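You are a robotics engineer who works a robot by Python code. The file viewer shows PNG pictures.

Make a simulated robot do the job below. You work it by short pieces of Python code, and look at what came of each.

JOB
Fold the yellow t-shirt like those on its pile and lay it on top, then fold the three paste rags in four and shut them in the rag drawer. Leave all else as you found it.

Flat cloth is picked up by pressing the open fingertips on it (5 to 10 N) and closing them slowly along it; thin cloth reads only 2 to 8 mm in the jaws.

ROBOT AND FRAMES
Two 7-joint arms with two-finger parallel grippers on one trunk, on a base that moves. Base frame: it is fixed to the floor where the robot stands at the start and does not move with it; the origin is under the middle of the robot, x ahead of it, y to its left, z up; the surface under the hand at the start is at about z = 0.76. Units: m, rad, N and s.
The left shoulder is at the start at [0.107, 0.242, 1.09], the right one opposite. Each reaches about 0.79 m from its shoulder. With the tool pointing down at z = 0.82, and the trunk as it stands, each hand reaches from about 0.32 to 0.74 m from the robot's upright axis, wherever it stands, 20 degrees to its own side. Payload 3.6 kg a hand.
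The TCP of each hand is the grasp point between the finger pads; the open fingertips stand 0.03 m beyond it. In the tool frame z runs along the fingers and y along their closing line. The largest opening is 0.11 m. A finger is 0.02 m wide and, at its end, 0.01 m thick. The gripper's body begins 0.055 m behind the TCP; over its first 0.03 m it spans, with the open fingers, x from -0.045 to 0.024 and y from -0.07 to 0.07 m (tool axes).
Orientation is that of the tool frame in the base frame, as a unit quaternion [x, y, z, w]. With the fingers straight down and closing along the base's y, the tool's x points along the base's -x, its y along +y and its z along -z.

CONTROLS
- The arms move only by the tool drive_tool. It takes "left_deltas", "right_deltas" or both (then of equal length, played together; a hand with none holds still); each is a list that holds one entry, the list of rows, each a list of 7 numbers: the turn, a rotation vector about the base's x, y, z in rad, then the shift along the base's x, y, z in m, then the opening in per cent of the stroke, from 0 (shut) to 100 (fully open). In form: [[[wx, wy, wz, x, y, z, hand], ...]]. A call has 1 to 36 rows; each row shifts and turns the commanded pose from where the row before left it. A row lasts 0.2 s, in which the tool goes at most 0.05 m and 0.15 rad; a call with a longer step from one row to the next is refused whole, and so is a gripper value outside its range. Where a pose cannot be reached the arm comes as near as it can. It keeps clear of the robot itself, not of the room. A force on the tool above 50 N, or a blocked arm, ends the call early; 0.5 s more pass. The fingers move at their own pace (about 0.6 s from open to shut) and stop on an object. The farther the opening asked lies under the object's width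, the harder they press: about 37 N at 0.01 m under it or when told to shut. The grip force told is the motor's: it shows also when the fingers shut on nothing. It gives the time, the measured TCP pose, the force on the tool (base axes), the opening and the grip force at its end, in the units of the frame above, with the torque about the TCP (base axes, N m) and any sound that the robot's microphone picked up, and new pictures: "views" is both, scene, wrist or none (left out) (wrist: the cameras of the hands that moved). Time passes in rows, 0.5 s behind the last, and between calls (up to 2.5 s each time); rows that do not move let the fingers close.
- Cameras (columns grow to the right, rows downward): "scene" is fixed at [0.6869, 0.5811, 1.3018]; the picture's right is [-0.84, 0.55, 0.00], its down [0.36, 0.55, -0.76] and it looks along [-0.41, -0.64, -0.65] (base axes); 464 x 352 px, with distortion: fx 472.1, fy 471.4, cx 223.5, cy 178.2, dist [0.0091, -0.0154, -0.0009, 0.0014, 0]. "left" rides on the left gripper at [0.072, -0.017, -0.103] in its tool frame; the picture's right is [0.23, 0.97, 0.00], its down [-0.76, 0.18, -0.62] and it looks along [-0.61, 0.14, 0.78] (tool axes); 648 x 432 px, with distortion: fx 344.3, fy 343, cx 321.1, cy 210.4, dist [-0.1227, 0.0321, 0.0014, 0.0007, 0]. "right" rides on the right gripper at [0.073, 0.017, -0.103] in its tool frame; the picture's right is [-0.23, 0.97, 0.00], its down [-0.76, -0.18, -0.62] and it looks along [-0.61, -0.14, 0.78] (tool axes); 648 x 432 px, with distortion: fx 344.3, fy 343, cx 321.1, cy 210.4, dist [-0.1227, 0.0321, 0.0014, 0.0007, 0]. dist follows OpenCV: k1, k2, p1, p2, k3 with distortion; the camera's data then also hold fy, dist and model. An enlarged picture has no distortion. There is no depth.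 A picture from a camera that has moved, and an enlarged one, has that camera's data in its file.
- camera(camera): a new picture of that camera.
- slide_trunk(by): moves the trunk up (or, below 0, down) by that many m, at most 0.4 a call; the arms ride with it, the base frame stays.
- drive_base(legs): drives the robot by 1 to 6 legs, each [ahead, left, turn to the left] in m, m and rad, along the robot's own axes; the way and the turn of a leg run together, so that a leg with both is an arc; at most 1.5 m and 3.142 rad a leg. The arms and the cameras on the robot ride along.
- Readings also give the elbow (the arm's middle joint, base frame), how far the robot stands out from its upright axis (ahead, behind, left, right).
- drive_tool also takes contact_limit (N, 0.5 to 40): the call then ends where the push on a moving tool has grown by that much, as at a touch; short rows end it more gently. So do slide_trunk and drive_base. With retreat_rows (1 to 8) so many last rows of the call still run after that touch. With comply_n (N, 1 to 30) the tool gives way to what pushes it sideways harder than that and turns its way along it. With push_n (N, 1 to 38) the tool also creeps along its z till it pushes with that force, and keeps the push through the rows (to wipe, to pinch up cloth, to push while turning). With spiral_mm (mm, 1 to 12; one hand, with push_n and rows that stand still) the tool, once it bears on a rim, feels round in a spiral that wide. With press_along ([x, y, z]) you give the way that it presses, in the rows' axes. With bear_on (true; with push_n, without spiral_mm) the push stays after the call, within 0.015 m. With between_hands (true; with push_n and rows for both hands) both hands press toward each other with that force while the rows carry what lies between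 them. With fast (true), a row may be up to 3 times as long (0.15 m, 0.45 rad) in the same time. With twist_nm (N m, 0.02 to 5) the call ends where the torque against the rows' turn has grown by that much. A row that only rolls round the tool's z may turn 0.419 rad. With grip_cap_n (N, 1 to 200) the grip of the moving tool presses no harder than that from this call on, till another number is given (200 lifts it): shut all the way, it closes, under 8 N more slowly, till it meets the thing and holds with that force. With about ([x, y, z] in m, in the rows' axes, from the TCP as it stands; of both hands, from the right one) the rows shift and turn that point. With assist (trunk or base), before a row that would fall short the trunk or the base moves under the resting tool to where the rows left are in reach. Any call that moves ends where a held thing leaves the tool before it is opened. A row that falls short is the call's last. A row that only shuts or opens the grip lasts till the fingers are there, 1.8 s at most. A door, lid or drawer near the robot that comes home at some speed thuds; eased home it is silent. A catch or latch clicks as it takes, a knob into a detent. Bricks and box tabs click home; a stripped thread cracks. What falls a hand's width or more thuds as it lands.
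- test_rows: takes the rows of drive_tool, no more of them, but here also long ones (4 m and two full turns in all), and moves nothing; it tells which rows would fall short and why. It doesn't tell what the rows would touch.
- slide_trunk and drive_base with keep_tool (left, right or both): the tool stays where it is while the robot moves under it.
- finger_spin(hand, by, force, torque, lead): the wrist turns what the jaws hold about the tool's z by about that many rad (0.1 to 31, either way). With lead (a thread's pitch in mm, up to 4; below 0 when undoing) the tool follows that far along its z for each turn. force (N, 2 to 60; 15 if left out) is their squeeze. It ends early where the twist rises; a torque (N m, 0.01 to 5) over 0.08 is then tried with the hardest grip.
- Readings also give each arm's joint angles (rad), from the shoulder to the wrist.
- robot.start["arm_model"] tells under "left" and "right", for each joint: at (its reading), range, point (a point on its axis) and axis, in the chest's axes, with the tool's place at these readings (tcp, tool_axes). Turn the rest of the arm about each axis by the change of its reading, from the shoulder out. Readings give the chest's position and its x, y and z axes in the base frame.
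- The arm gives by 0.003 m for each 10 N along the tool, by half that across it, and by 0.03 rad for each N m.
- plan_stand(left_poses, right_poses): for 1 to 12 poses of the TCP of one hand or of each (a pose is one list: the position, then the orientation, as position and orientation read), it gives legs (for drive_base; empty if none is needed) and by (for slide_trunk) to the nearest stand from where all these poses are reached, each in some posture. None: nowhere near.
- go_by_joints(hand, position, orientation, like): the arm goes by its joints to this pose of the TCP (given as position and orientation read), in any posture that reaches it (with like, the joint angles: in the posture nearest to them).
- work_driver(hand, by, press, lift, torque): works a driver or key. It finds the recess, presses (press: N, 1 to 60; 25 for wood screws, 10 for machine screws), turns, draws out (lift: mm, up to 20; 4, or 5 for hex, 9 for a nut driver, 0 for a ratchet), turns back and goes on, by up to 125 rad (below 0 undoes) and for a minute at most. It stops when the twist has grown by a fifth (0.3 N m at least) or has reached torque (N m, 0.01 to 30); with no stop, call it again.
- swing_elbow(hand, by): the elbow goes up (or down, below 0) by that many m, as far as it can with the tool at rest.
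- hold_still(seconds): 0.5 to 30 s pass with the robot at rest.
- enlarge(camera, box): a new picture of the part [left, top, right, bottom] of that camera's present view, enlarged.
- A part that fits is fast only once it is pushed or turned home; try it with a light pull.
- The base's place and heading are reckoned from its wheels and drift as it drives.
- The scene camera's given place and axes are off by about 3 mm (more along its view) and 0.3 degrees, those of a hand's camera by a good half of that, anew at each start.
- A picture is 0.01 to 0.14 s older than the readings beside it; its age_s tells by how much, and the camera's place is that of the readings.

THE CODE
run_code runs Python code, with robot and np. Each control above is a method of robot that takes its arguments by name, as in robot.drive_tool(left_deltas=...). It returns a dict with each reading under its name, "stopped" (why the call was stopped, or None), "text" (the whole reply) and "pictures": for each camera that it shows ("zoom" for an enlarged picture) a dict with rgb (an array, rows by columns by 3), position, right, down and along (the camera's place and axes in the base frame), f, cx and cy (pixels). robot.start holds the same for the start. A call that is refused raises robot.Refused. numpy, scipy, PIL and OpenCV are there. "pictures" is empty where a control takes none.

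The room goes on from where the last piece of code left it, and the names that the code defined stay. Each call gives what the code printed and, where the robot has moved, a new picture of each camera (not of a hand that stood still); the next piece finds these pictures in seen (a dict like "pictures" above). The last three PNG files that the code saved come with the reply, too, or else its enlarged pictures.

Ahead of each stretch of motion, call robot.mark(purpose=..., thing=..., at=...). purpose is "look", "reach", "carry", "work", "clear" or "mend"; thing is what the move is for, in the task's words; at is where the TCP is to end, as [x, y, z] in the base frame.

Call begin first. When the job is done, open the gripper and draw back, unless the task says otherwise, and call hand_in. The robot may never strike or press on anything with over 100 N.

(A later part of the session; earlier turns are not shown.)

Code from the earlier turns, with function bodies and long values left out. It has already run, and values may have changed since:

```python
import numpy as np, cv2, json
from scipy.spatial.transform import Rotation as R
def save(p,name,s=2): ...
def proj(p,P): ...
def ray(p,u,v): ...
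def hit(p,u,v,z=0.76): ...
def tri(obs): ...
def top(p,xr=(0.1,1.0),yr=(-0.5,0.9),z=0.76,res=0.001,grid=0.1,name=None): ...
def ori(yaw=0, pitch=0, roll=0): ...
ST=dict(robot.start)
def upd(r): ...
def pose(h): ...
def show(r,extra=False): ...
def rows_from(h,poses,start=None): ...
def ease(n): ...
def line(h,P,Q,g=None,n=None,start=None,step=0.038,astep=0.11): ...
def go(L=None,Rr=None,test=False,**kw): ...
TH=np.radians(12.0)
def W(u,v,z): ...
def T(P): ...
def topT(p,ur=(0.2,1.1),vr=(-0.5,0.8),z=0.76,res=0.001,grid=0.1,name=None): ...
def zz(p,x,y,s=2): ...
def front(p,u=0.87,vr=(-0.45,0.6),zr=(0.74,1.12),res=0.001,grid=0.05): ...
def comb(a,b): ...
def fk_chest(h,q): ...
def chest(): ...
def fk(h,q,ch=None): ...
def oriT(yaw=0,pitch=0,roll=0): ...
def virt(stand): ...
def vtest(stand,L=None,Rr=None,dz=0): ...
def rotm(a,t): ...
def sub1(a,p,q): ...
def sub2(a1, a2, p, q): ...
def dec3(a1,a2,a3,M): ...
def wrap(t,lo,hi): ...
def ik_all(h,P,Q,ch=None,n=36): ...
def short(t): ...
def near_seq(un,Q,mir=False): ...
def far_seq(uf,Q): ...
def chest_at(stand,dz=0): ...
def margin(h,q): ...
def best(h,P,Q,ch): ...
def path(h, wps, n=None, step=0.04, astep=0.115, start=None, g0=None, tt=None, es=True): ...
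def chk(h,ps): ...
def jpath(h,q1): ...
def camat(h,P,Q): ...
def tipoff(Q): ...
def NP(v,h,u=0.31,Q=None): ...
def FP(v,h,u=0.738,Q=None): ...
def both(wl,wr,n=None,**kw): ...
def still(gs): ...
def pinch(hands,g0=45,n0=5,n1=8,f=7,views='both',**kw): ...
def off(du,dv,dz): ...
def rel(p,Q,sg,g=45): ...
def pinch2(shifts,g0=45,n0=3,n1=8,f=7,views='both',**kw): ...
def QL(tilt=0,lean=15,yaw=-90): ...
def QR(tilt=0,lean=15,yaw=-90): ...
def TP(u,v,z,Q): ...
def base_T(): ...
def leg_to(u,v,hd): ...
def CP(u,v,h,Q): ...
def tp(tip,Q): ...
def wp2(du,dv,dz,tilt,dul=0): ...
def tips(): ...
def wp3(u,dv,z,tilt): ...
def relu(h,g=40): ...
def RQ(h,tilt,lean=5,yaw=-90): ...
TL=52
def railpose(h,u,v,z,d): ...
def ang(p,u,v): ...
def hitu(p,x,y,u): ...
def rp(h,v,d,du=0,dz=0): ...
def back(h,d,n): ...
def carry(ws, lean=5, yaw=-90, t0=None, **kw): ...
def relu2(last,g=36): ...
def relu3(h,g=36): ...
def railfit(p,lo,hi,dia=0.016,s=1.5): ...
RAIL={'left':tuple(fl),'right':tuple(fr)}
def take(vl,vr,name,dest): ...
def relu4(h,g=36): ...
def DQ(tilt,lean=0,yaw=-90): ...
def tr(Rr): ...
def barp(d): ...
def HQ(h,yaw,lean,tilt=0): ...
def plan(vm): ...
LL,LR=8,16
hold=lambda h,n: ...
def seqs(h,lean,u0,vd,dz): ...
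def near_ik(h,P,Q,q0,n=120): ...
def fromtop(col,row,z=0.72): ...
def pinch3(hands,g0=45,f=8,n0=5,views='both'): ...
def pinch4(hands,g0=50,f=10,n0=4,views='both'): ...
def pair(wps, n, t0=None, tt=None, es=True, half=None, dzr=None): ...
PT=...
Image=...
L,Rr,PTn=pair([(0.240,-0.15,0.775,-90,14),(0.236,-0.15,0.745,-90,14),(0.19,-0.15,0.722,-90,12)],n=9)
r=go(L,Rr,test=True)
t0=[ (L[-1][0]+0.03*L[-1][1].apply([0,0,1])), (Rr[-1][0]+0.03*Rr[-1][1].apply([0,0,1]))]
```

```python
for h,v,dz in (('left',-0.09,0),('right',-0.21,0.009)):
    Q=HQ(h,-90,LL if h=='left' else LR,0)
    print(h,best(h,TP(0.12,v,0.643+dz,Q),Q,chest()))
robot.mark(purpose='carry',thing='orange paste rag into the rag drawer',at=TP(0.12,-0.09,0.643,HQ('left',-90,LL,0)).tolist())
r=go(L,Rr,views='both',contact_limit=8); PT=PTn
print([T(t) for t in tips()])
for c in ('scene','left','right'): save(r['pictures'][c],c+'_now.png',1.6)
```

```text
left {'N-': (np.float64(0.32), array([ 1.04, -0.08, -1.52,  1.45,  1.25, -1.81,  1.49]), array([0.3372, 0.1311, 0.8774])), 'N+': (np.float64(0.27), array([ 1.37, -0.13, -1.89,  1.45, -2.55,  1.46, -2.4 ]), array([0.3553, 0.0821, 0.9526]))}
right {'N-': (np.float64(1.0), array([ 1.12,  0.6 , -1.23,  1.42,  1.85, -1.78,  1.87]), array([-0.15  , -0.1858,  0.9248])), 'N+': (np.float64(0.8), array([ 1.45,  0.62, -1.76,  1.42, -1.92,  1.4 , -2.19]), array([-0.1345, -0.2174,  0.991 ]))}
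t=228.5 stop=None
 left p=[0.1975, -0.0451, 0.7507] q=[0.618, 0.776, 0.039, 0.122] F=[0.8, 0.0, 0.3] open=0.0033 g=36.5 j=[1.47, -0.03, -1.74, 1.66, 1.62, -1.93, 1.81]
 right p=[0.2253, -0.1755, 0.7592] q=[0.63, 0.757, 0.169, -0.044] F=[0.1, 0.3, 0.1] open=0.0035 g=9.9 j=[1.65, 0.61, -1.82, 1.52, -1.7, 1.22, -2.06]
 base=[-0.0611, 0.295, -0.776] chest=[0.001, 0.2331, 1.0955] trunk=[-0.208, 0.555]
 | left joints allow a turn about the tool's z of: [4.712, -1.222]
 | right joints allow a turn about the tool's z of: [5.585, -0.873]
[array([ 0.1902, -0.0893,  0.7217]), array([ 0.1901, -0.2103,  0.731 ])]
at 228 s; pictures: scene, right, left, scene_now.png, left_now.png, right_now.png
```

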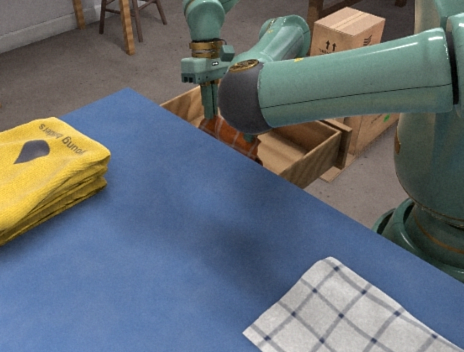

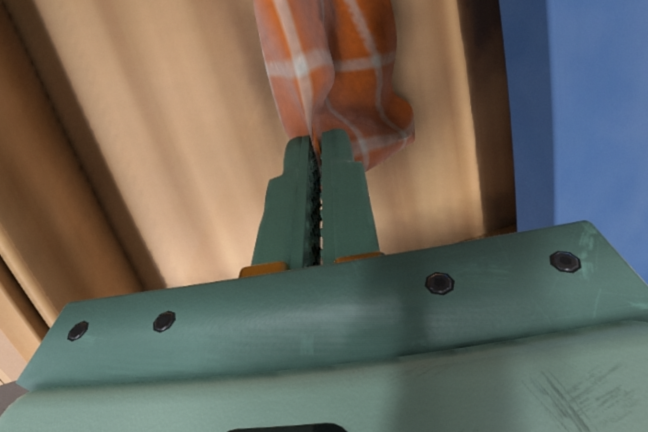

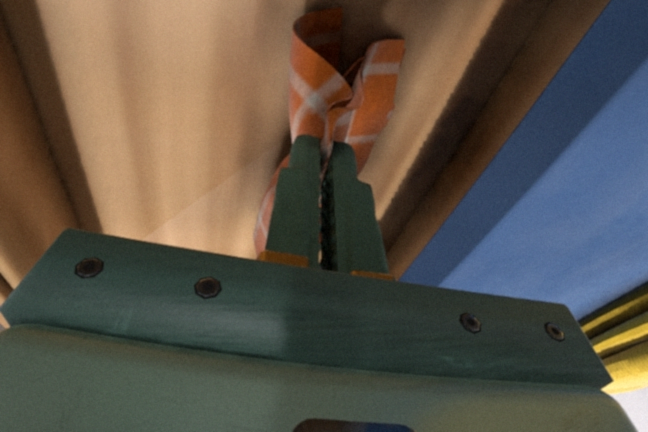

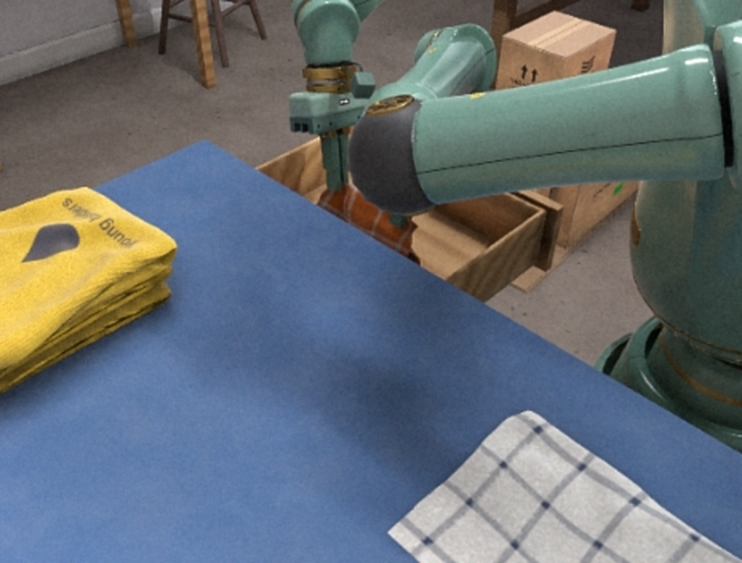

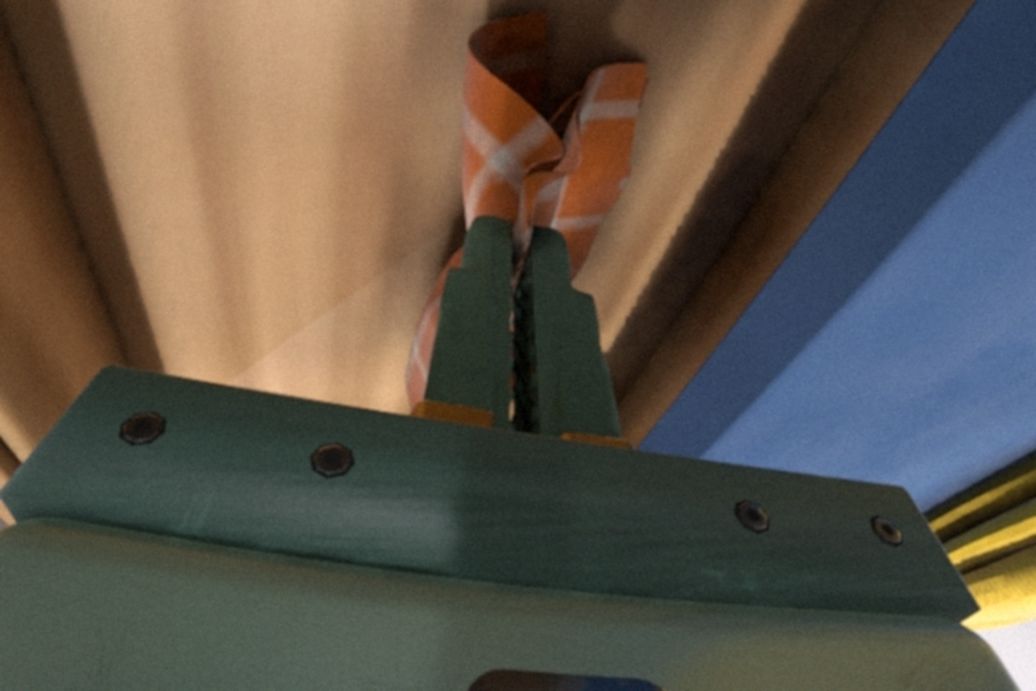

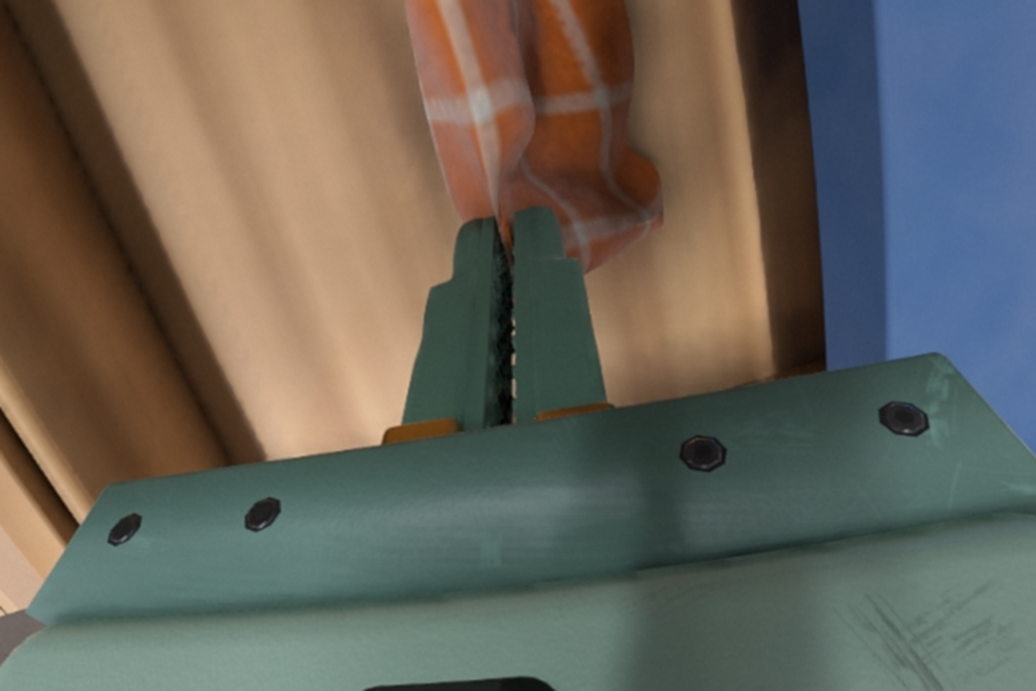

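```python
L,Rr,PTn=pair([(0.15,-0.15,0.692,-90,7),(0.125,-0.15,0.662,-90,2),(0.117,-0.15,0.644,-90,0)],n=8)
print(chk('left',L),chk('right',Rr))
r=go(L,Rr,test=True)
if 'every row' in r['text']:
    r=go(L,Rr,views='both',contact_limit=6); PT=PTn
    print([T(t) for t in tips()], T(np.array(ST['left_elbow'])))
    for c in ('scene','left','right'): save(r['pictures'][c],c+'_now.png',1.6)
```

```text
(8, np.float64(0.016), np.float64(0.039)) (8, np.float64(0.016), np.float64(0.039))
every row is in reach
t=233.1 stop=None
 left p=[0.1323, -0.0595, 0.6748] q=[0.629, 0.774, -0.046, 0.054] F=[1.3, -0.2, 1.3] open=0.0033 g=36.9 j=[1.24, -0.1, -1.73, 1.46, 1.37, -1.62, 1.57]
 right p=[0.1603, -0.1899, 0.6834] q=[0.624, 0.769, 0.089, -0.108] F=[0.9, 0.2, 4.0] open=0.0035 g=9.7 j=[1.57, 0.61, -1.95, 1.44, -1.76, 1.27, -2.15]
 base=[-0.0611, 0.295, -0.776] chest=[0.0008, 0.2335, 1.0956] trunk=[-0.208, 0.555]
 | left joints allow a turn about the tool's z of: [4.538, -1.745]
 | right joints allow a turn about the tool's z of: [5.236, -0.873]
[array([ 0.1169, -0.09  ,  0.6451]), array([ 0.1174, -0.2108,  0.6546])] [0.3524 0.0998 0.9189]
at 233 s; pictures: scene, right, left, scene_now.png, left_now.png, right_now.png
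```

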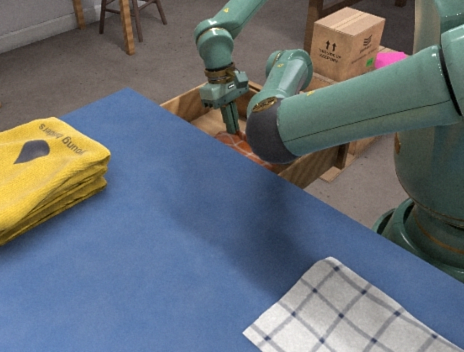

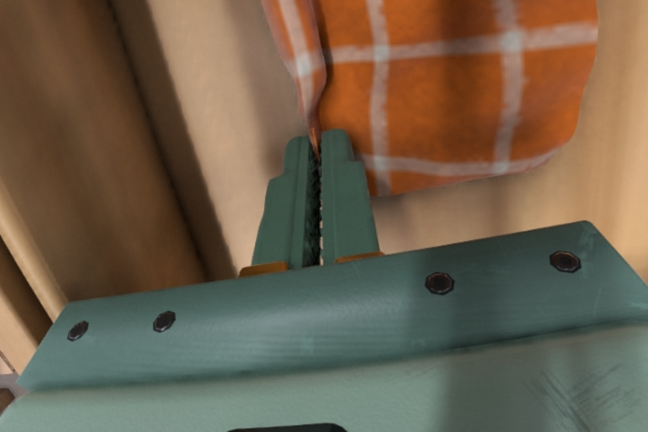

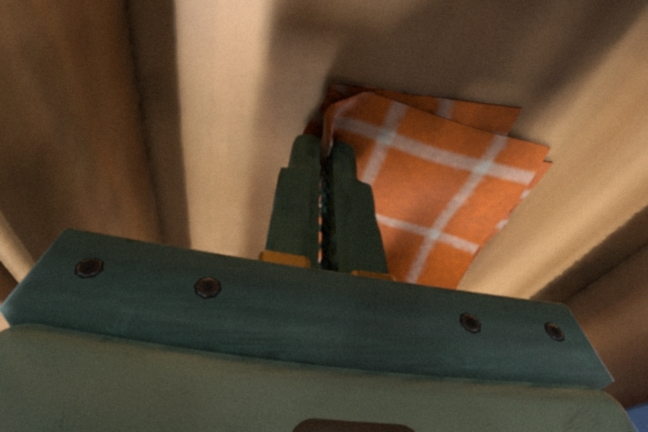

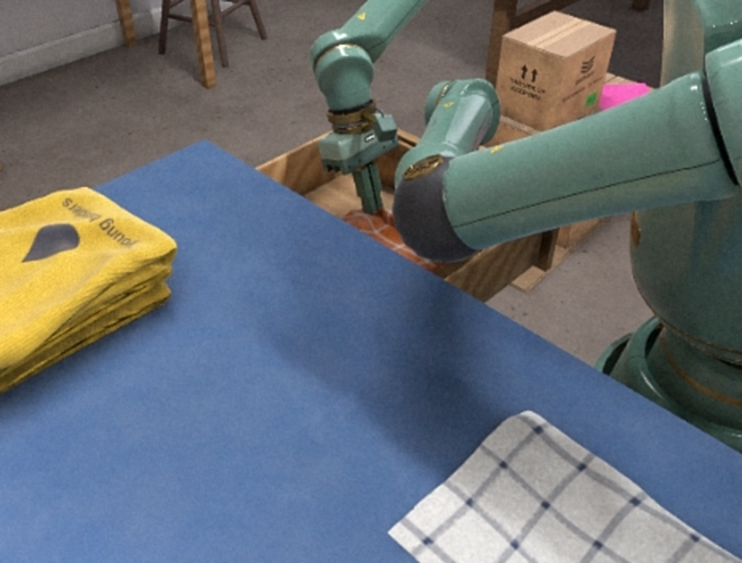

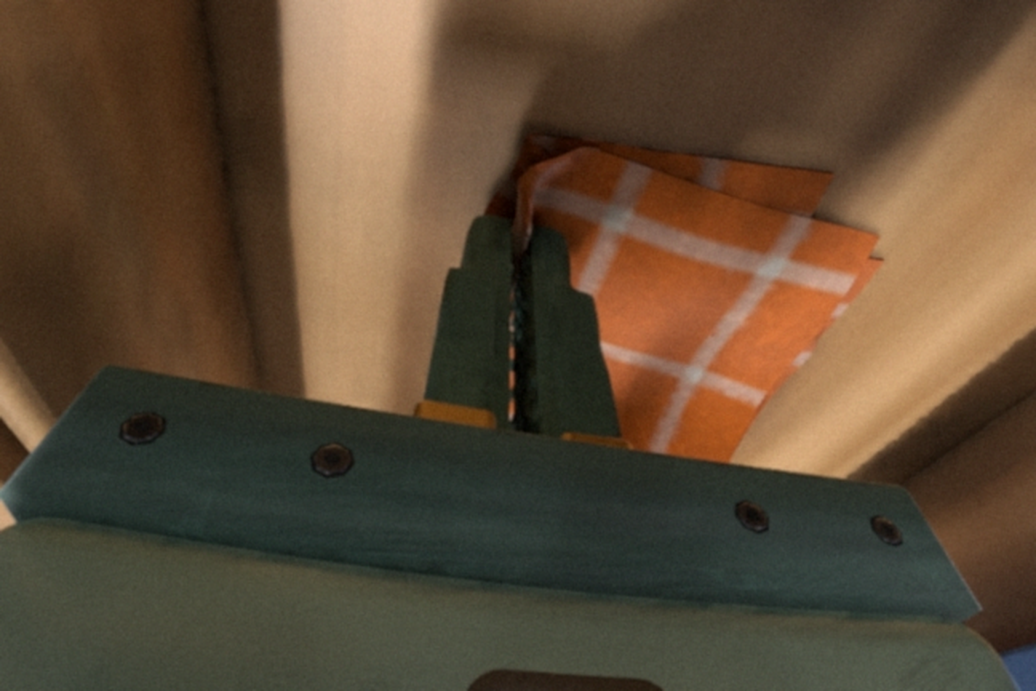

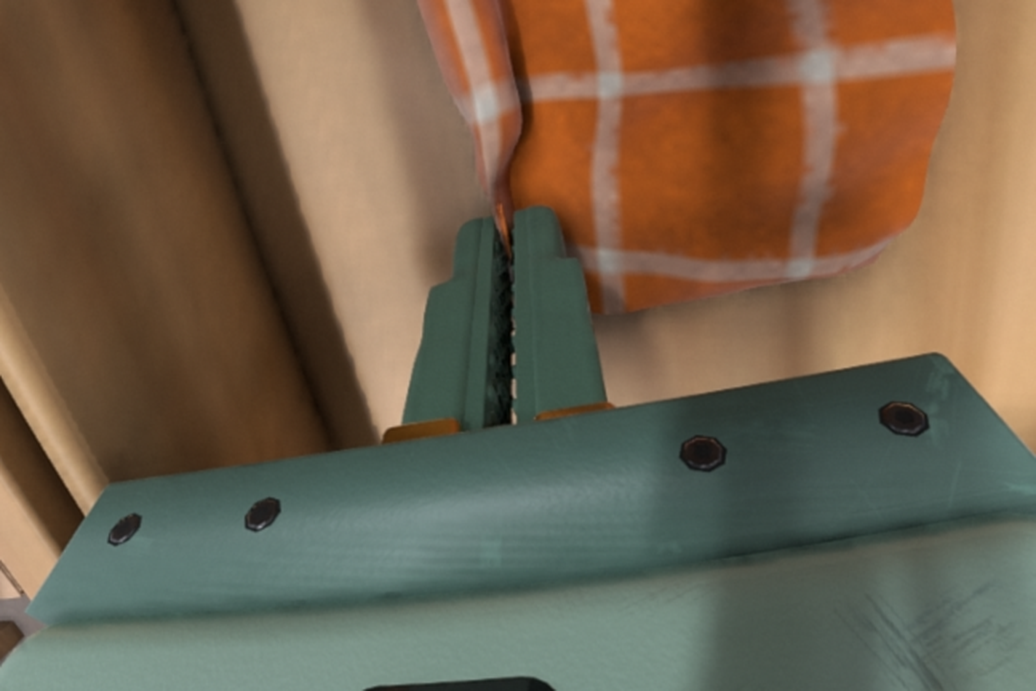

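```python
def reld(h,g=34,up=0.17):
    p,Q=pose(h)
    ps=[(p+off(-0.003,0,0.002),Q,g*0.3),(p+off(-0.008,0,0.004),Q,g*0.6),(p+off(-0.013,0,0.007),Q,g*0.9),(p+off(-0.015,0,0.013),Q,g),(p+off(-0.015,0,0.028),Q,g)]
    z=0.028
    for dz,du in ((0.03,-0.012),(0.04,0.0),(0.04,0.018),(0.03,0.035),(0.015,0.045)):
        z+=dz; ps.append((p+off(du,0,z),Q,g))
    return ps
L,Rr=reld('left'),reld('right')
r=go(L,Rr,test=True)
if 'every row' in r['text']:
    robot.mark(purpose='clear',thing='orange paste rag',at=L[-1][0].tolist())
    r=go(L,Rr,views='both')
    print([T(t) for t in tips()], T(np.array(ST['left_elbow'])))
    for c in ('left','right'): save(r['pictures'][c],c+'_now.png',1.6)
    a=topT(r['pictures']['left'],(0.0,0.32),(-0.35,0.05),z=0.638,res=0.0008,grid=0.05); b=topT(r['pictures']['right'],(0.0,0.32),(-0.35,0.05),z=0.648,res=0.0008,grid=0.05)
    Image.fromarray(np.hstack([a,b])).save('top.png')
```

```text
every row is in reach
t=235.7 stop=None
 left p=[0.1764, -0.05, 0.8572] q=[0.628, 0.775, -0.045, 0.054] F=[0.9, -0.5, 0.5] open=0.0370 g=0.2 j=[1.63, 0.04, -1.55, 1.8, 1.88, -1.92, 1.78]
 right p=[0.2041, -0.1809, 0.8656] q=[0.623, 0.77, 0.087, -0.107] F=[-0.2, 0.5, -0.1] open=0.0376 g=0.0 j=[1.93, 0.6, -1.87, 1.58, -1.67, 1.62, -2.15]
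 base=[-0.0611, 0.295, -0.776] chest=[0.0009, 0.233, 1.0954] trunk=[-0.208, 0.555]
 | left joints allow a turn about the tool's z of: [5.061, -1.222]
 | right joints allow a turn about the tool's z of: [5.236, -0.873]
[array([ 0.1621, -0.0898,  0.8275]), array([ 0.162 , -0.2112,  0.8367])] [0.4167 0.0791 1.0341]
at 236 s; pictures: scene, right, left, left_now.png, right_now.png, top.png
```

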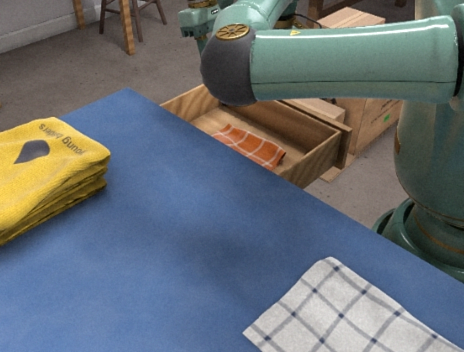

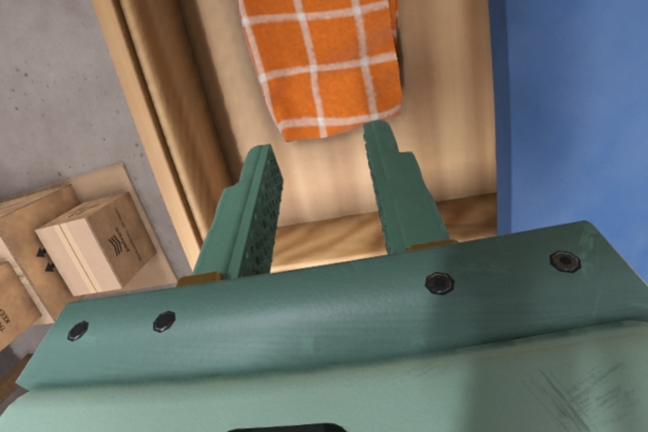

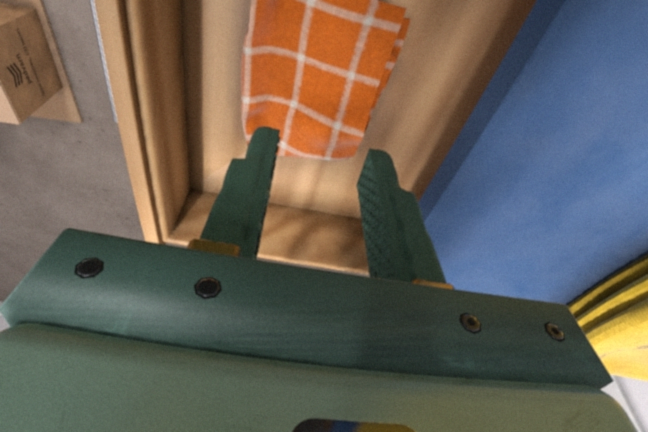

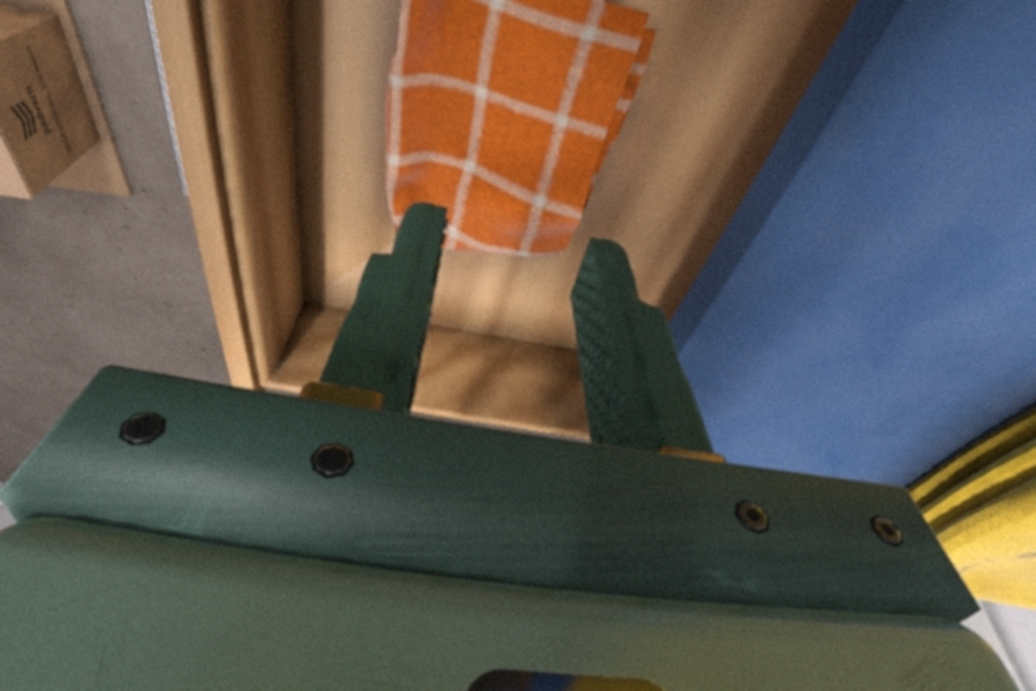

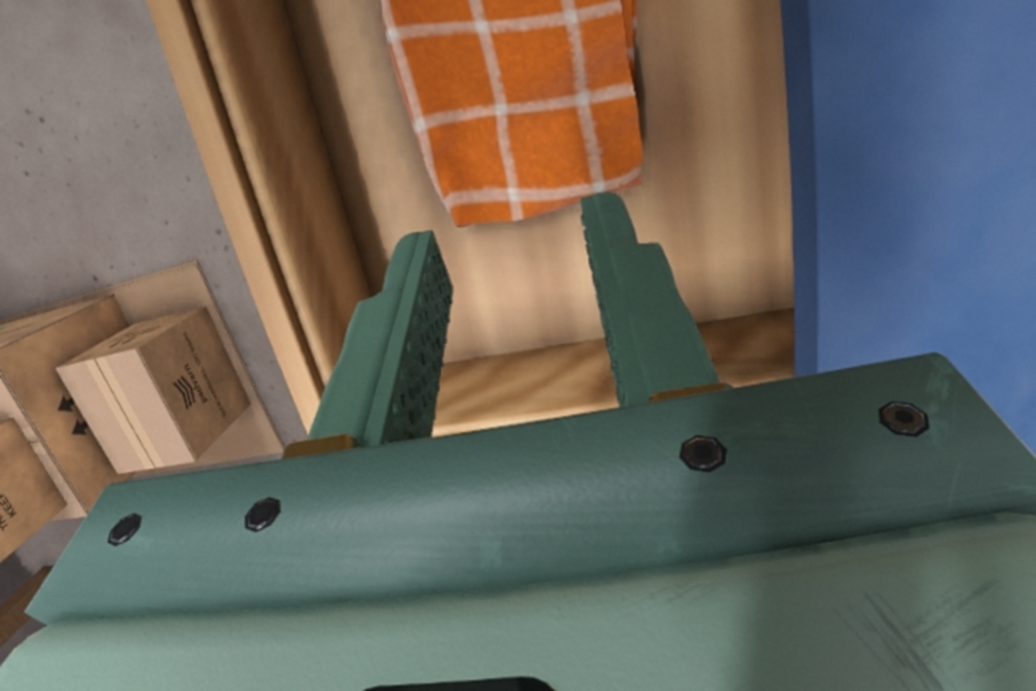

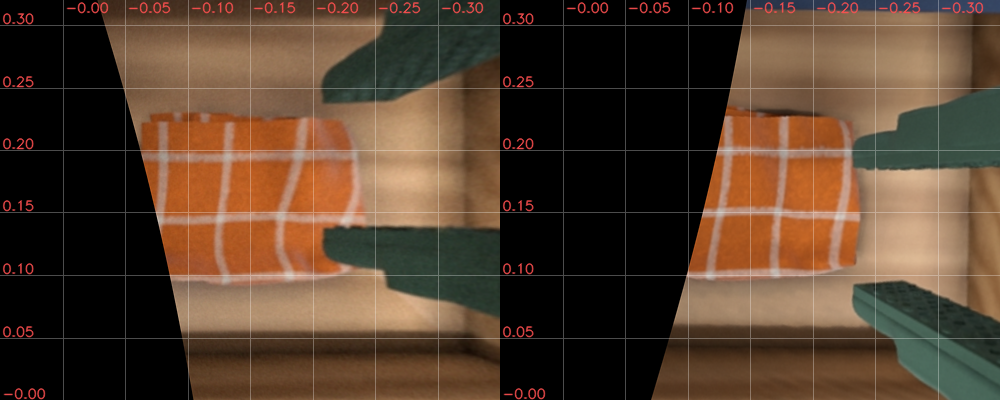

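```python
print(RAIL,TL,LL,LR)
z=robot.enlarge(camera='scene',box=[150,70,360,200])['pictures']['zoom']; save(z,'z.png',1.5)
```

```text
{'left': (np.float64(0.8697559271632851), np.float64(1.0062750247104113)), 'right': (np.float64(0.8662441212230914), np.float64(1.0184816546438746))} 52 8 16
at 236 s; pictures: z.png
```

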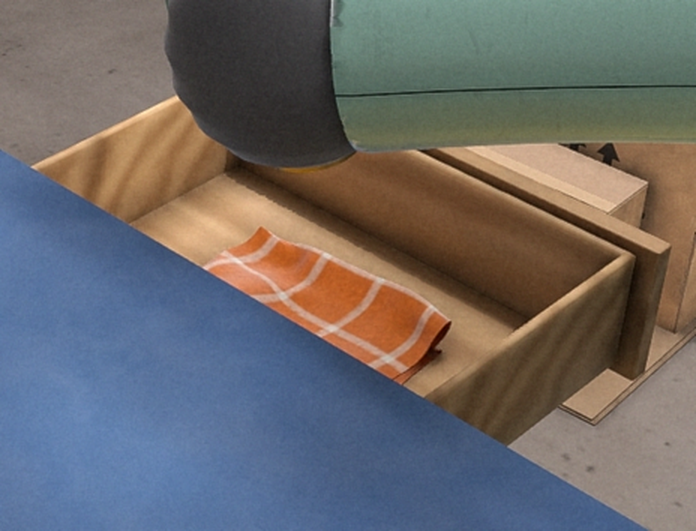

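```python
S0=(0.022,0.343,0)
ch=chest_at(S0)
for dv in (0,-0.1,-0.2,-0.28):
    for (u,z,tl) in ((0.615,0.93,13),(0.44,0.793,9),(0.405,0.772,9)):
        qa,qb=QL(tl,5),QR(tl,5)
        a=best('left',TP(u,0.444+dv,z,qa),qa,ch); b=best('right',TP(u,0.241+dv,z+0.01,qb),qb,ch)
        print(dv,u,'L',a.get('N-'),'R',b.get('N+'))
```

```text
0 0.615 L (np.float64(0.83), array([ 1.86,  0.5 , -1.47,  1.62,  2.03, -1.83,  0.14]), array([0.4161, 0.7079, 1.1072])) R (np.float64(0.81), array([ 2.09,  0.49, -1.75,  1.61, -1.97,  1.59, -0.91]), array([ 0.408 , -0.0204,  1.1635]))
0 0.44 L (np.float64(0.27), array([ 1.33,  0.64, -1.36,  2.25,  1.73, -2.02,  0.63]), array([0.3683, 0.7473, 0.971 ])) R (np.float64(0.26), array([ 2.22,  0.45, -2.27,  2.26, -2.09,  1.05, -0.03]), array([ 0.4034, -0.0138,  1.1872]))
0 0.405 L (np.float64(0.18), array([ 1.24,  0.65, -1.39,  2.34,  1.65, -2.05,  0.71]), array([0.3551, 0.7493, 0.9496])) R (np.float64(0.16), array([ 1.46,  0.66, -1.58,  2.35, -2.69,  1.87, -0.47]), array([ 0.3764, -0.0674,  0.9983]))
-0.1 0.615 L (np.float64(0.61), array([ 2.  ,  0.21, -1.66,  1.42,  2.07, -1.67,  0.16]), array([0.4351, 0.621 , 1.144 ])) R (np.float64(0.8), array([ 2.1 ,  0.75, -1.77,  1.69, -1.97,  1.6 , -1.1 ]), array([ 0.3686, -0.0899,  1.1544]))
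-0.1 0.44 L (np.float64(0.47), array([ 2.02,  0.2 , -2.04,  2.04,  1.71, -1.25,  0.68]), array([0.436 , 0.6199, 1.1392])) R (np.float64(0.17), array([ 2.27,  0.84, -2.38,  2.35, -2.15,  1.09, -0.34]), array([ 0.3394, -0.1171,  1.1685]))
-0.1 0.405 L (np.float64(0.39), array([ 1.36,  0.3 , -1.52,  2.13,  1.67, -2.06,  0.89]), array([0.4046, 0.6485, 0.9563])) R (np.float64(0.06), array([ 0.99,  0.99, -1.05,  2.45, -2.79,  1.99, -0.93]), array([ 0.2691, -0.1461,  0.9582]))
-0.2 0.615 L (np.float64(0.29), array([ 1.93, -0.12, -1.55,  1.08,  2.03, -1.77,  0.19]), array([0.4332, 0.5193, 1.1242])) R (np.float64(0.8), array([ 2.  ,  0.97, -1.62,  1.66, -2.06,  1.72, -1.39]), array([ 0.3269, -0.1391,  1.1249]))
-0.2 0.44 L (np.float64(0.39), array([ 1.49, -0.01, -1.53,  1.74,  1.73, -1.96,  0.8 ]), array([0.4237, 0.5511, 0.9903])) R (np.float64(0.2), array([ 0.63,  1.16, -0.5 ,  2.31, -2.6 ,  1.95, -1.32]), array([ 0.2034, -0.1801,  0.9735]))
-0.2 0.405 L (np.float64(0.38), array([ 1.35, -0.03, -1.51,  1.82,  1.66, -2.09,  0.91]), array([0.4069, 0.5476, 0.951 ])) R (np.float64(0.11), array([ 2.13,  1.37, -2.29,  2.41, -2.32,  1.29, -0.82]), array([ 0.2138, -0.2004,  1.0971]))
-0.28 0.615 L None R (np.float64(0.86), array([ 2.06,  1.08, -1.71,  1.55, -2.  ,  1.69, -1.61]), array([ 0.2963, -0.161 ,  1.1273]))
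-0.28 0.44 L (np.float64(0.13), array([ 1.46, -0.28, -1.5 ,  1.41,  1.68, -1.95,  0.72]), array([0.4033, 0.4717, 0.9902])) R (np.float64(0.32), array([ 0.19,  1.24, -0.  ,  2.19, -2.48,  1.86, -1.57]), array([ 0.1521, -0.194 ,  0.987 ]))
-0.28 0.405 L (np.float64(0.12), array([ 1.51, -0.28, -1.65,  1.5 ,  1.68, -1.83,  0.81]), array([0.4058, 0.47  , 0.9996])) R (np.float64(0.23), array([-0.1 ,  1.14,  0.24,  2.28, -2.58,  1.89, -1.62]), array([ 0.1128, -0.1848,  0.9627]))
at 236 s; pictures: none, as the robot has not moved
```

```python
ql2=HQ('left',-180,LL); qr2=HQ('right',-180,LR)
for st in [(0.002,0.301,hd) for hd in (-40,-30,-20,-10,0,10)]+[(0.02,0.34,hd) for hd in (-30,-20,-10,0,10)]:
    ch=chest_at(st); out=[]
    for z in (0.765,0.91):
        a=best('left',TP(0.502,0.338,z,ql2),ql2,ch); b=best('right',TP(0.388,0.338,z+0.01,qr2),qr2,ch)
        out.append((a.get('N-'),b.get('N+')))
    print(st,[[None if x is None else (float(x[0]),x[2].round(2).tolist()) for x in o] for o in out])
p=robot.camera(camera='scene')['pictures']['scene']
topT(p,(0.25,0.7),(0.1,0.6),z=0.764,res=0.0006,grid=0.05,name='top.png')
```

```text
(0.002, 0.301, -40) [[(0.3, [0.49, 0.61, 1.09]), None], [(0.24, [0.48, 0.62, 1.11]), None]]
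(0.002, 0.301, -30) [[(0.44, [0.44, 0.61, 0.93]), None], [(0.38, [0.48, 0.62, 1.11]), None]]
(0.002, 0.301, -20) [[(0.6, [0.48, 0.6, 1.08]), (0.12, [0.32, 0.05, 1.01])], [(0.41, [0.46, 0.62, 1.16]), (0.11, [0.33, 0.05, 1.13])]]
(0.002, 0.301, -10) [[(0.8, [0.44, 0.61, 1.03]), (0.27, [0.37, 0.06, 1.05])], [(0.41, [0.45, 0.61, 1.12]), (0.3, [0.37, 0.05, 1.16])]]
(0.002, 0.301, 0) [[(0.67, [0.4, 0.6, 0.99]), (0.41, [0.42, 0.08, 1.09])], [(0.41, [0.42, 0.6, 1.09]), (0.44, [0.42, 0.06, 1.13])]]
(0.002, 0.301, 10) [[(0.38, [0.37, 0.57, 1.0]), (0.33, [0.46, 0.1, 1.09])], [(0.4, [0.38, 0.58, 1.11]), (0.28, [0.36, 0.12, 1.32])]]
(0.02, 0.34, -30) [[(0.44, [0.48, 0.62, 0.94]), (0.08, [0.29, 0.05, 1.0])], [(0.38, [0.52, 0.62, 1.09]), (0.07, [0.29, 0.05, 1.18])]]
(0.02, 0.34, -20) [[(0.61, [0.51, 0.61, 1.08]), (0.22, [0.35, 0.05, 1.04])], [(0.42, [0.5, 0.62, 1.15]), (0.24, [0.34, 0.05, 1.17])]]
(0.02, 0.34, -10) [[(0.82, [0.46, 0.62, 0.99]), (0.35, [0.4, 0.07, 1.08])], [(0.42, [0.47, 0.62, 1.11]), (0.41, [0.39, 0.06, 1.16])]]
(0.02, 0.34, 0) [[(0.58, [0.43, 0.61, 1.01]), (0.33, [0.44, 0.1, 1.1])], [(0.42, [0.44, 0.61, 1.1]), (0.28, [0.35, 0.11, 1.31])]]
(0.02, 0.34, 10) [[(0.29, [0.39, 0.59, 1.02]), (0.18, [0.44, 0.21, 1.22])], [(0.31, [0.4, 0.59, 1.1]), (0.12, [0.34, 0.15, 1.35])]]
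at 236 s; pictures: top.png
```

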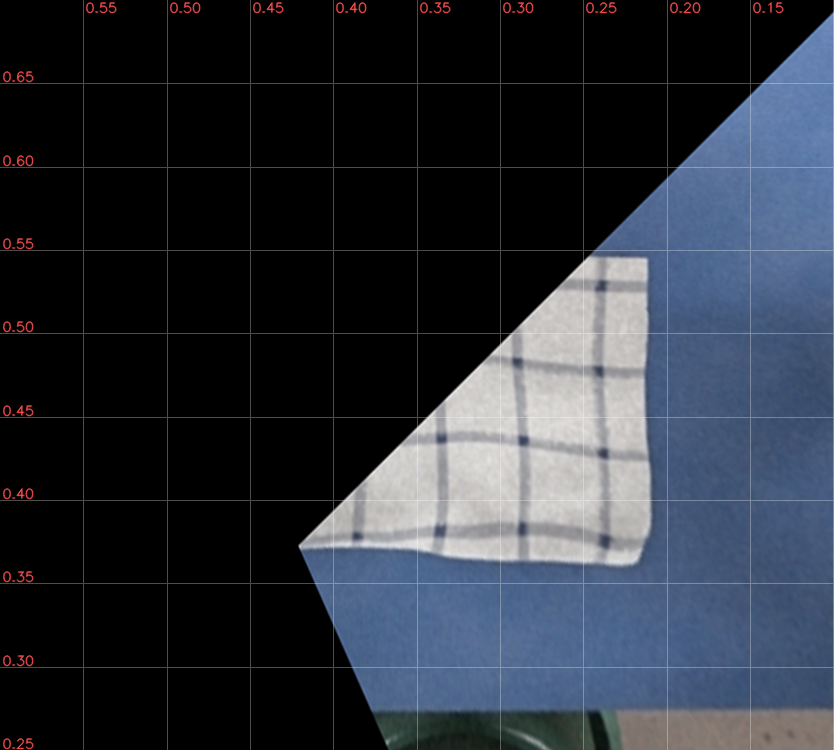

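```python
ql3=HQ('left',0,16); qr3=HQ('right',0,8)
print(T(ql3.apply([0,0,1])),T(qr3.apply([0,0,1])),T(ql2.apply([0,0,1])),T(qr2.apply([0,0,1])))
for st in [(0.002,0.301,hd) for hd in (-30,-20,-10,0,10,20,30)]+[(0.0,0.34,hd) for hd in (-20,-10,0,10,20)]:
    ch=chest_at(st); out=[]
    for z in (0.765,0.91):
        a=best('left',TP(0.388,0.336,z,ql3),ql3,ch); b=best('right',TP(0.502,0.336,z+0.01,qr3),qr3,ch)
        out.append((a.get('N-'),b.get('N+')))
    print(st,[[None if x is None else (float(x[0]),x[2].round(2).tolist()) for x in o] for o in out])
print({k:v for k,v in ST.items() if 'stand' in k or 'ahead' in k})
```

```text
[ 0.2756  0.     -0.9613] [-0.1392 -0.     -0.9903] [-0.1392  0.     -0.9903] [ 0.2756 -0.     -0.9613]
(0.002, 0.301, -30) [[None, None], [None, None]]
(0.002, 0.301, -20) [[None, None], [None, None]]
(0.002, 0.301, -10) [[(0.14, [0.44, 0.49, 1.2]), (0.14, [0.36, 0.1, 1.02])], [(0.06, [0.32, 0.51, 1.35]), (0.16, [0.37, 0.1, 1.13])]]
(0.002, 0.301, 0) [[(0.3, [0.41, 0.54, 1.16]), (0.45, [0.42, 0.07, 1.03])], [(0.23, [0.41, 0.61, 1.08]), (0.46, [0.42, 0.07, 1.12])]]
(0.002, 0.301, 10) [[(0.46, [0.37, 0.61, 1.07]), (0.73, [0.46, 0.06, 1.05])], [(0.39, [0.31, 0.58, 1.28]), (0.68, [0.45, 0.06, 1.17])]]
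(0.002, 0.301, 20) [[(0.37, [0.29, 0.62, 0.93]), (0.74, [0.49, 0.05, 1.05])], [(0.34, [0.32, 0.62, 1.16]), (0.71, [0.48, 0.05, 1.17])]]
(0.002, 0.301, 30) [[(0.19, [0.24, 0.61, 0.94]), (0.55, [0.5, 0.05, 1.01])], [(0.16, [0.28, 0.62, 1.15]), (0.51, [0.51, 0.05, 1.09])]]
(0.0, 0.34, -20) [[(0.09, [0.49, 0.57, 1.03]), None], [(0.01, [0.49, 0.58, 1.13]), None]]
(0.0, 0.34, -10) [[(0.25, [0.45, 0.59, 1.03]), (0.27, [0.37, 0.1, 1.02])], [(0.17, [0.34, 0.53, 1.34]), (0.29, [0.37, 0.09, 1.13])]]
(0.0, 0.34, 0) [[(0.41, [0.42, 0.56, 1.13]), (0.56, [0.42, 0.08, 1.05])], [(0.34, [0.34, 0.56, 1.3]), (0.52, [0.4, 0.08, 1.2])]]
(0.0, 0.34, 10) [[(0.43, [0.34, 0.62, 0.94]), (0.74, [0.45, 0.07, 1.06])], [(0.4, [0.37, 0.62, 1.15]), (0.66, [0.44, 0.07, 1.18])]]
(0.0, 0.34, 20) [[(0.25, [0.29, 0.62, 0.94]), (0.66, [0.48, 0.06, 1.04])], [(0.22, [0.33, 0.63, 1.12]), (0.62, [0.48, 0.05, 1.1])]]
{'stands out': [0.61, 0.32, 0.3, 0.47]}
at 236 s; pictures: none, as the robot has not moved
```

```python
S1=(0.0,0.33,4)
def ride(stand):
    f=virt(stand); b=ST['robot x, y, heading']; Ps=W(stand[0],stand[1],0); hs=TH+np.radians(stand[2]); Rz=R.from_euler('z',hs-b[2])
    return {h:(Rz.apply(pose(h)[0]-np.array([b[0],b[1],0]))+Ps,Rz*pose(h)[1]) for h in ('left','right')}
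rd=ride(S1); print({h:T(rd[h][0]).round(3) for h in rd})
for (la,lb) in ((16,10),(12,13),(8,17)):
    qa,qb=HQ('left',0,la),HQ('right',0,lb)
    ch=chest_at(S1)
    a=best('left',TP(0.388,0.336,0.765,qa),qa,ch); b=best('right',TP(0.502,0.336,0.775,qb),qb,ch)
    L=path('left',[(TP(0.388,0.336,0.81,qa),qa,50),(TP(0.388,0.336,0.765,qa),qa,50)],n=10,start=rd['left']); Rr=path('right',[(TP(0.502,0.336,0.82,qb),qb,50),(TP(0.502,0.336,0.775,qb),qb,50)],n=10,start=rd['right'])
    print(la,lb,a.get('N-'),b.get('N+'),short(vtest(S1,L,Rr)))
print(leg_to(*S1))
```

```text
{'left': array([0.416, 0.279, 0.857]), 'right': array([0.532, 0.213, 0.866])}
16 10 (np.float64(0.45), array([ 1.28,  0.17, -1.52,  2.07,  1.63, -2.29,  2.54]), array([0.3569, 0.6205, 0.9323])) (np.float64(0.62), array([ 1.79,  0.21, -1.85,  1.43, -1.86,  1.59, -2.37]), array([0.4356, 0.0786, 1.0733])) OK
12 13 (np.float64(0.48), array([ 1.8 ,  0.1 , -1.93,  2.03,  1.65, -1.58,  2.42]), array([0.4015, 0.6029, 1.0753])) (np.float64(0.58), array([ 1.83,  0.18, -1.93,  1.37, -1.72,  1.55, -2.42]), array([0.4364, 0.088 , 1.0847])) OK
8 17 (np.float64(0.53), array([ 1.33,  0.17, -1.49,  1.99,  1.75, -2.2 ,  2.43]), array([0.3636, 0.6229, 0.945 ])) (np.float64(0.49), array([ 1.86,  0.14, -2.01,  1.29, -1.57,  1.55, -2.52]), array([0.4365, 0.1003, 1.0923])) OK
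[-0.014788277012783237, 0.026292656844802493, 1.0552526803190927]
at 236 s; pictures: scene
```

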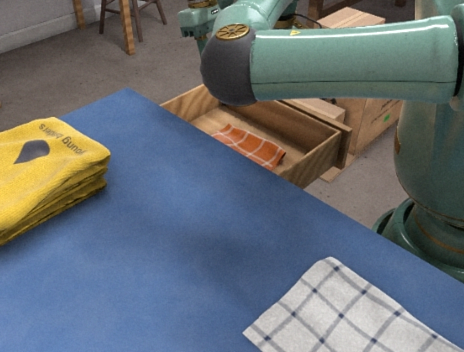

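```python
robot.mark(purpose='reach',thing='white paste rag',at=TP(0.388,0.336,0.765,HQ('left',0,LL)).tolist())
r=upd(robot.drive_base(legs=[leg_to(*S1)])); show(r); print(base_T(),[T(t) for t in tips()],T(np.array(ST['left_elbow'])))
ps={c:robot.camera(camera=c)['pictures'][c] for c in ('scene','left','right')}
ims=[topT(ps[c],(0.25,0.65),(0.15,0.55),z=0.764+(0.01 if c=='right' else 0),res=0.0008,grid=0.05) for c in ps]
Image.fromarray(np.hstack(ims)).save('top.png')
```

```text
t=238.8 stop=None
 left p=[0.3474, 0.3643, 0.8572] q=[0.148, 0.987, -0.011, 0.068] F=[0.7, 0.8, 0.2] open=0.0370 g=0.1 j=[1.63, 0.04, -1.55, 1.8, 1.88, -1.92, 1.78]
 right p=[0.4746, 0.3248, 0.865] q=[0.145, 0.98, 0.02, -0.137] F=[-0.2, 0.2, 0.3] open=0.0376 g=0.0 j=[1.93, 0.6, -1.87, 1.58, -1.68, 1.61, -2.15]
 base=[-0.0676, 0.3202, 0.288] chest=[0.0145, 0.3475, 1.0953] trunk=[-0.209, 0.554]
[5.0000000e-04 3.2730000e-01 4.5011845e+00] [array([0.4191, 0.2821, 0.8275]), array([0.5245, 0.223 , 0.8361])] [0.3944 0.5856 1.0341]
at 239 s; pictures: scene, right, left, top.png
```

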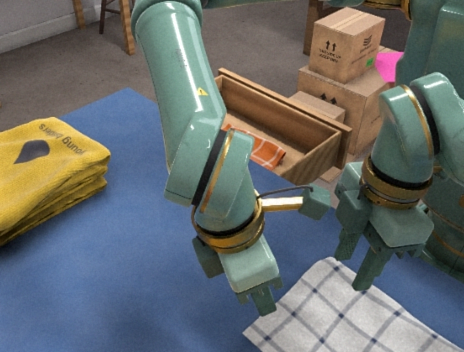

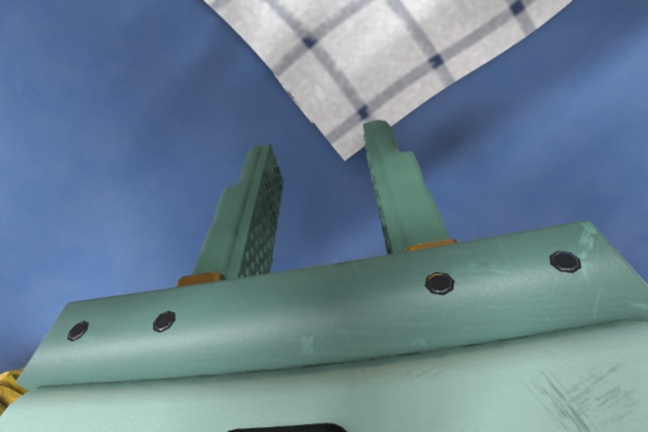

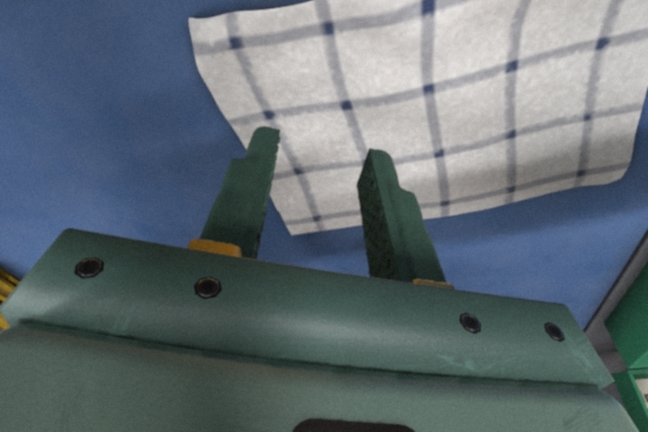

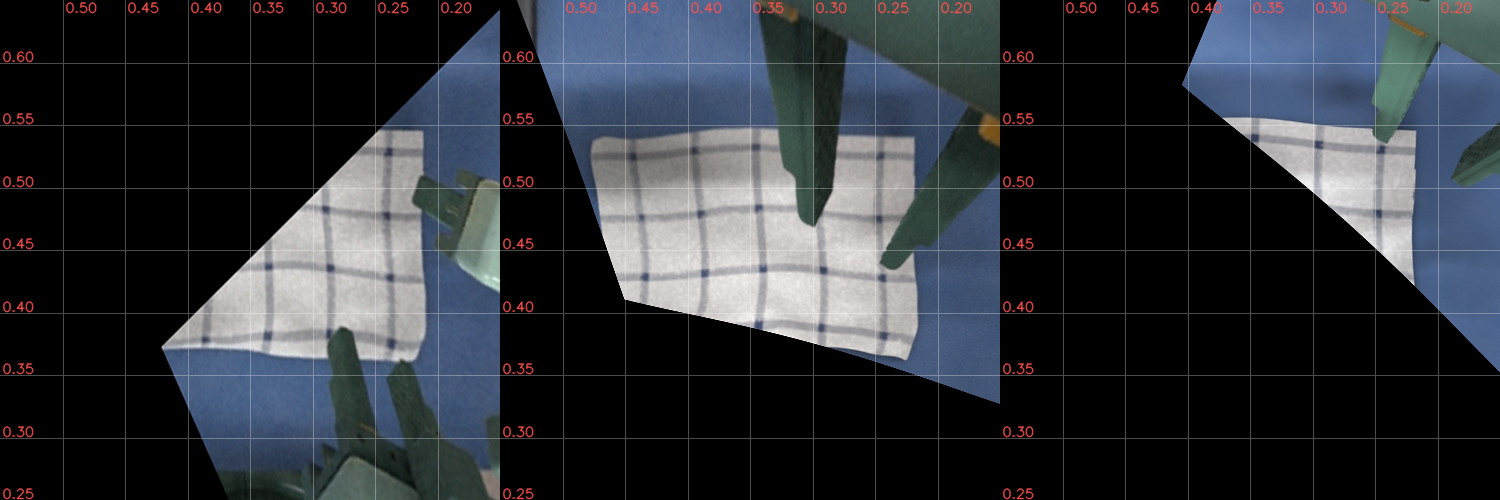

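```python
qa,qb=HQ('left',0,LL),HQ('right',0,LR)
L,Rr=both([(TP(0.390,0.341,0.803,qa),qa,50),(TP(0.388,0.344,0.776,qa),qa,50)],[(TP(0.505,0.338,0.815,qb),qb,50),(TP(0.503,0.346,0.786,qb),qb,50)],n=9)
print(chk('left',L),chk('right',Rr))
r=go(L,Rr,test=True)
if 'every row' in r['text']:
    r=go(L,Rr,views='both',grip_cap_n=200)
    print([T(t) for t in tips()], T(np.array(ST['left_elbow'])))
```

```text
(9, np.float64(0.018), np.float64(0.081)) (9, np.float64(0.021), np.float64(0.082))
every row is in reach
t=241.7 stop=None
 left p=[0.3038, 0.4165, 0.8057] q=[-0.105, 0.992, 0.005, 0.071] F=[0.5, 0.4, 0.1] open=0.0550 g=0.0 j=[1.61, 0.18, -1.72, 2.02, 1.75, -1.84, 2.37]
 right p=[0.4278, 0.4448, 0.8153] q=[-0.103, 0.985, -0.015, -0.138] F=[-0.5, 0.0, 0.0] open=0.0546 g=0.1 j=[1.83, 0.16, -1.91, 1.31, -1.69, 1.63, -2.49]
 base=[-0.0676, 0.3202, 0.286] chest=[0.015, 0.3476, 1.095] trunk=[-0.209, 0.554]
 | left joints allow a turn about the tool's z of: [5.585, -0.698]
 | right joints allow a turn about the tool's z of: [5.585, -0.524]
[array([0.388 , 0.3441, 0.776 ]), array([0.5027, 0.3461, 0.7865])] [0.3877 0.631  1.0239]
at 242 s; pictures: scene, right, left
```

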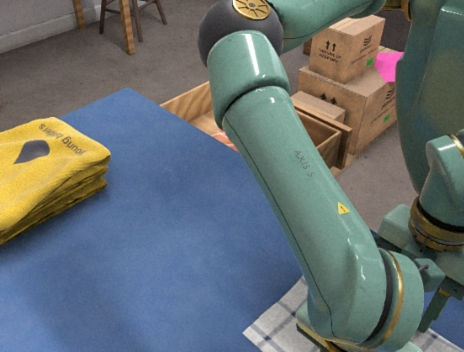

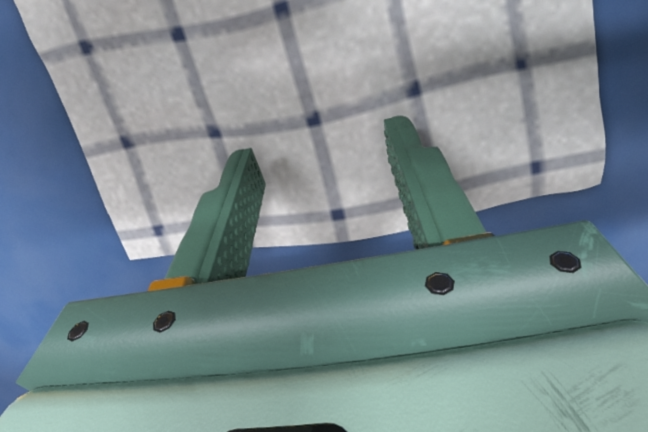

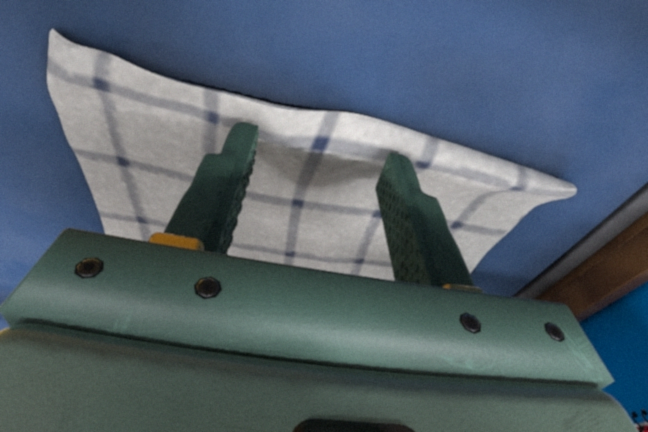

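```python
robot.mark(purpose='work',thing='white paste rag, pinch its midline',at=TP(0.388,0.344,0.764,qa).tolist())
r=pinch4(['left','right'])
print([T(t) for t in tips()])
```

```text
t=249.3 stop=None
 left p=[0.3044, 0.415, 0.7906] q=[-0.103, 0.992, 0.004, 0.071] F=[0.8, -1.4, 9.7] open=0.0040 g=36.9 j=[1.58, 0.18, -1.74, 1.99, 1.7, -1.82, 2.34]
 right p=[0.4274, 0.4447, 0.7998] q=[-0.103, 0.985, -0.012, -0.138] F=[-0.9, -1.7, 10.8] open=0.0033 g=32.5 j=[1.8, 0.15, -1.91, 1.29, -1.7, 1.6, -2.49]
 base=[-0.0676, 0.3202, 0.286] chest=[0.0138, 0.3469, 1.0953] trunk=[-0.209, 0.554]
 | left joints allow a turn about the tool's z of: [5.411, -0.698]
 | right joints allow a turn about the tool's z of: [5.585, -0.524]
[array([0.3883, 0.3424, 0.7609]), array([0.5023, 0.3463, 0.771 ])]
at 249 s; pictures: scene, right, left
```

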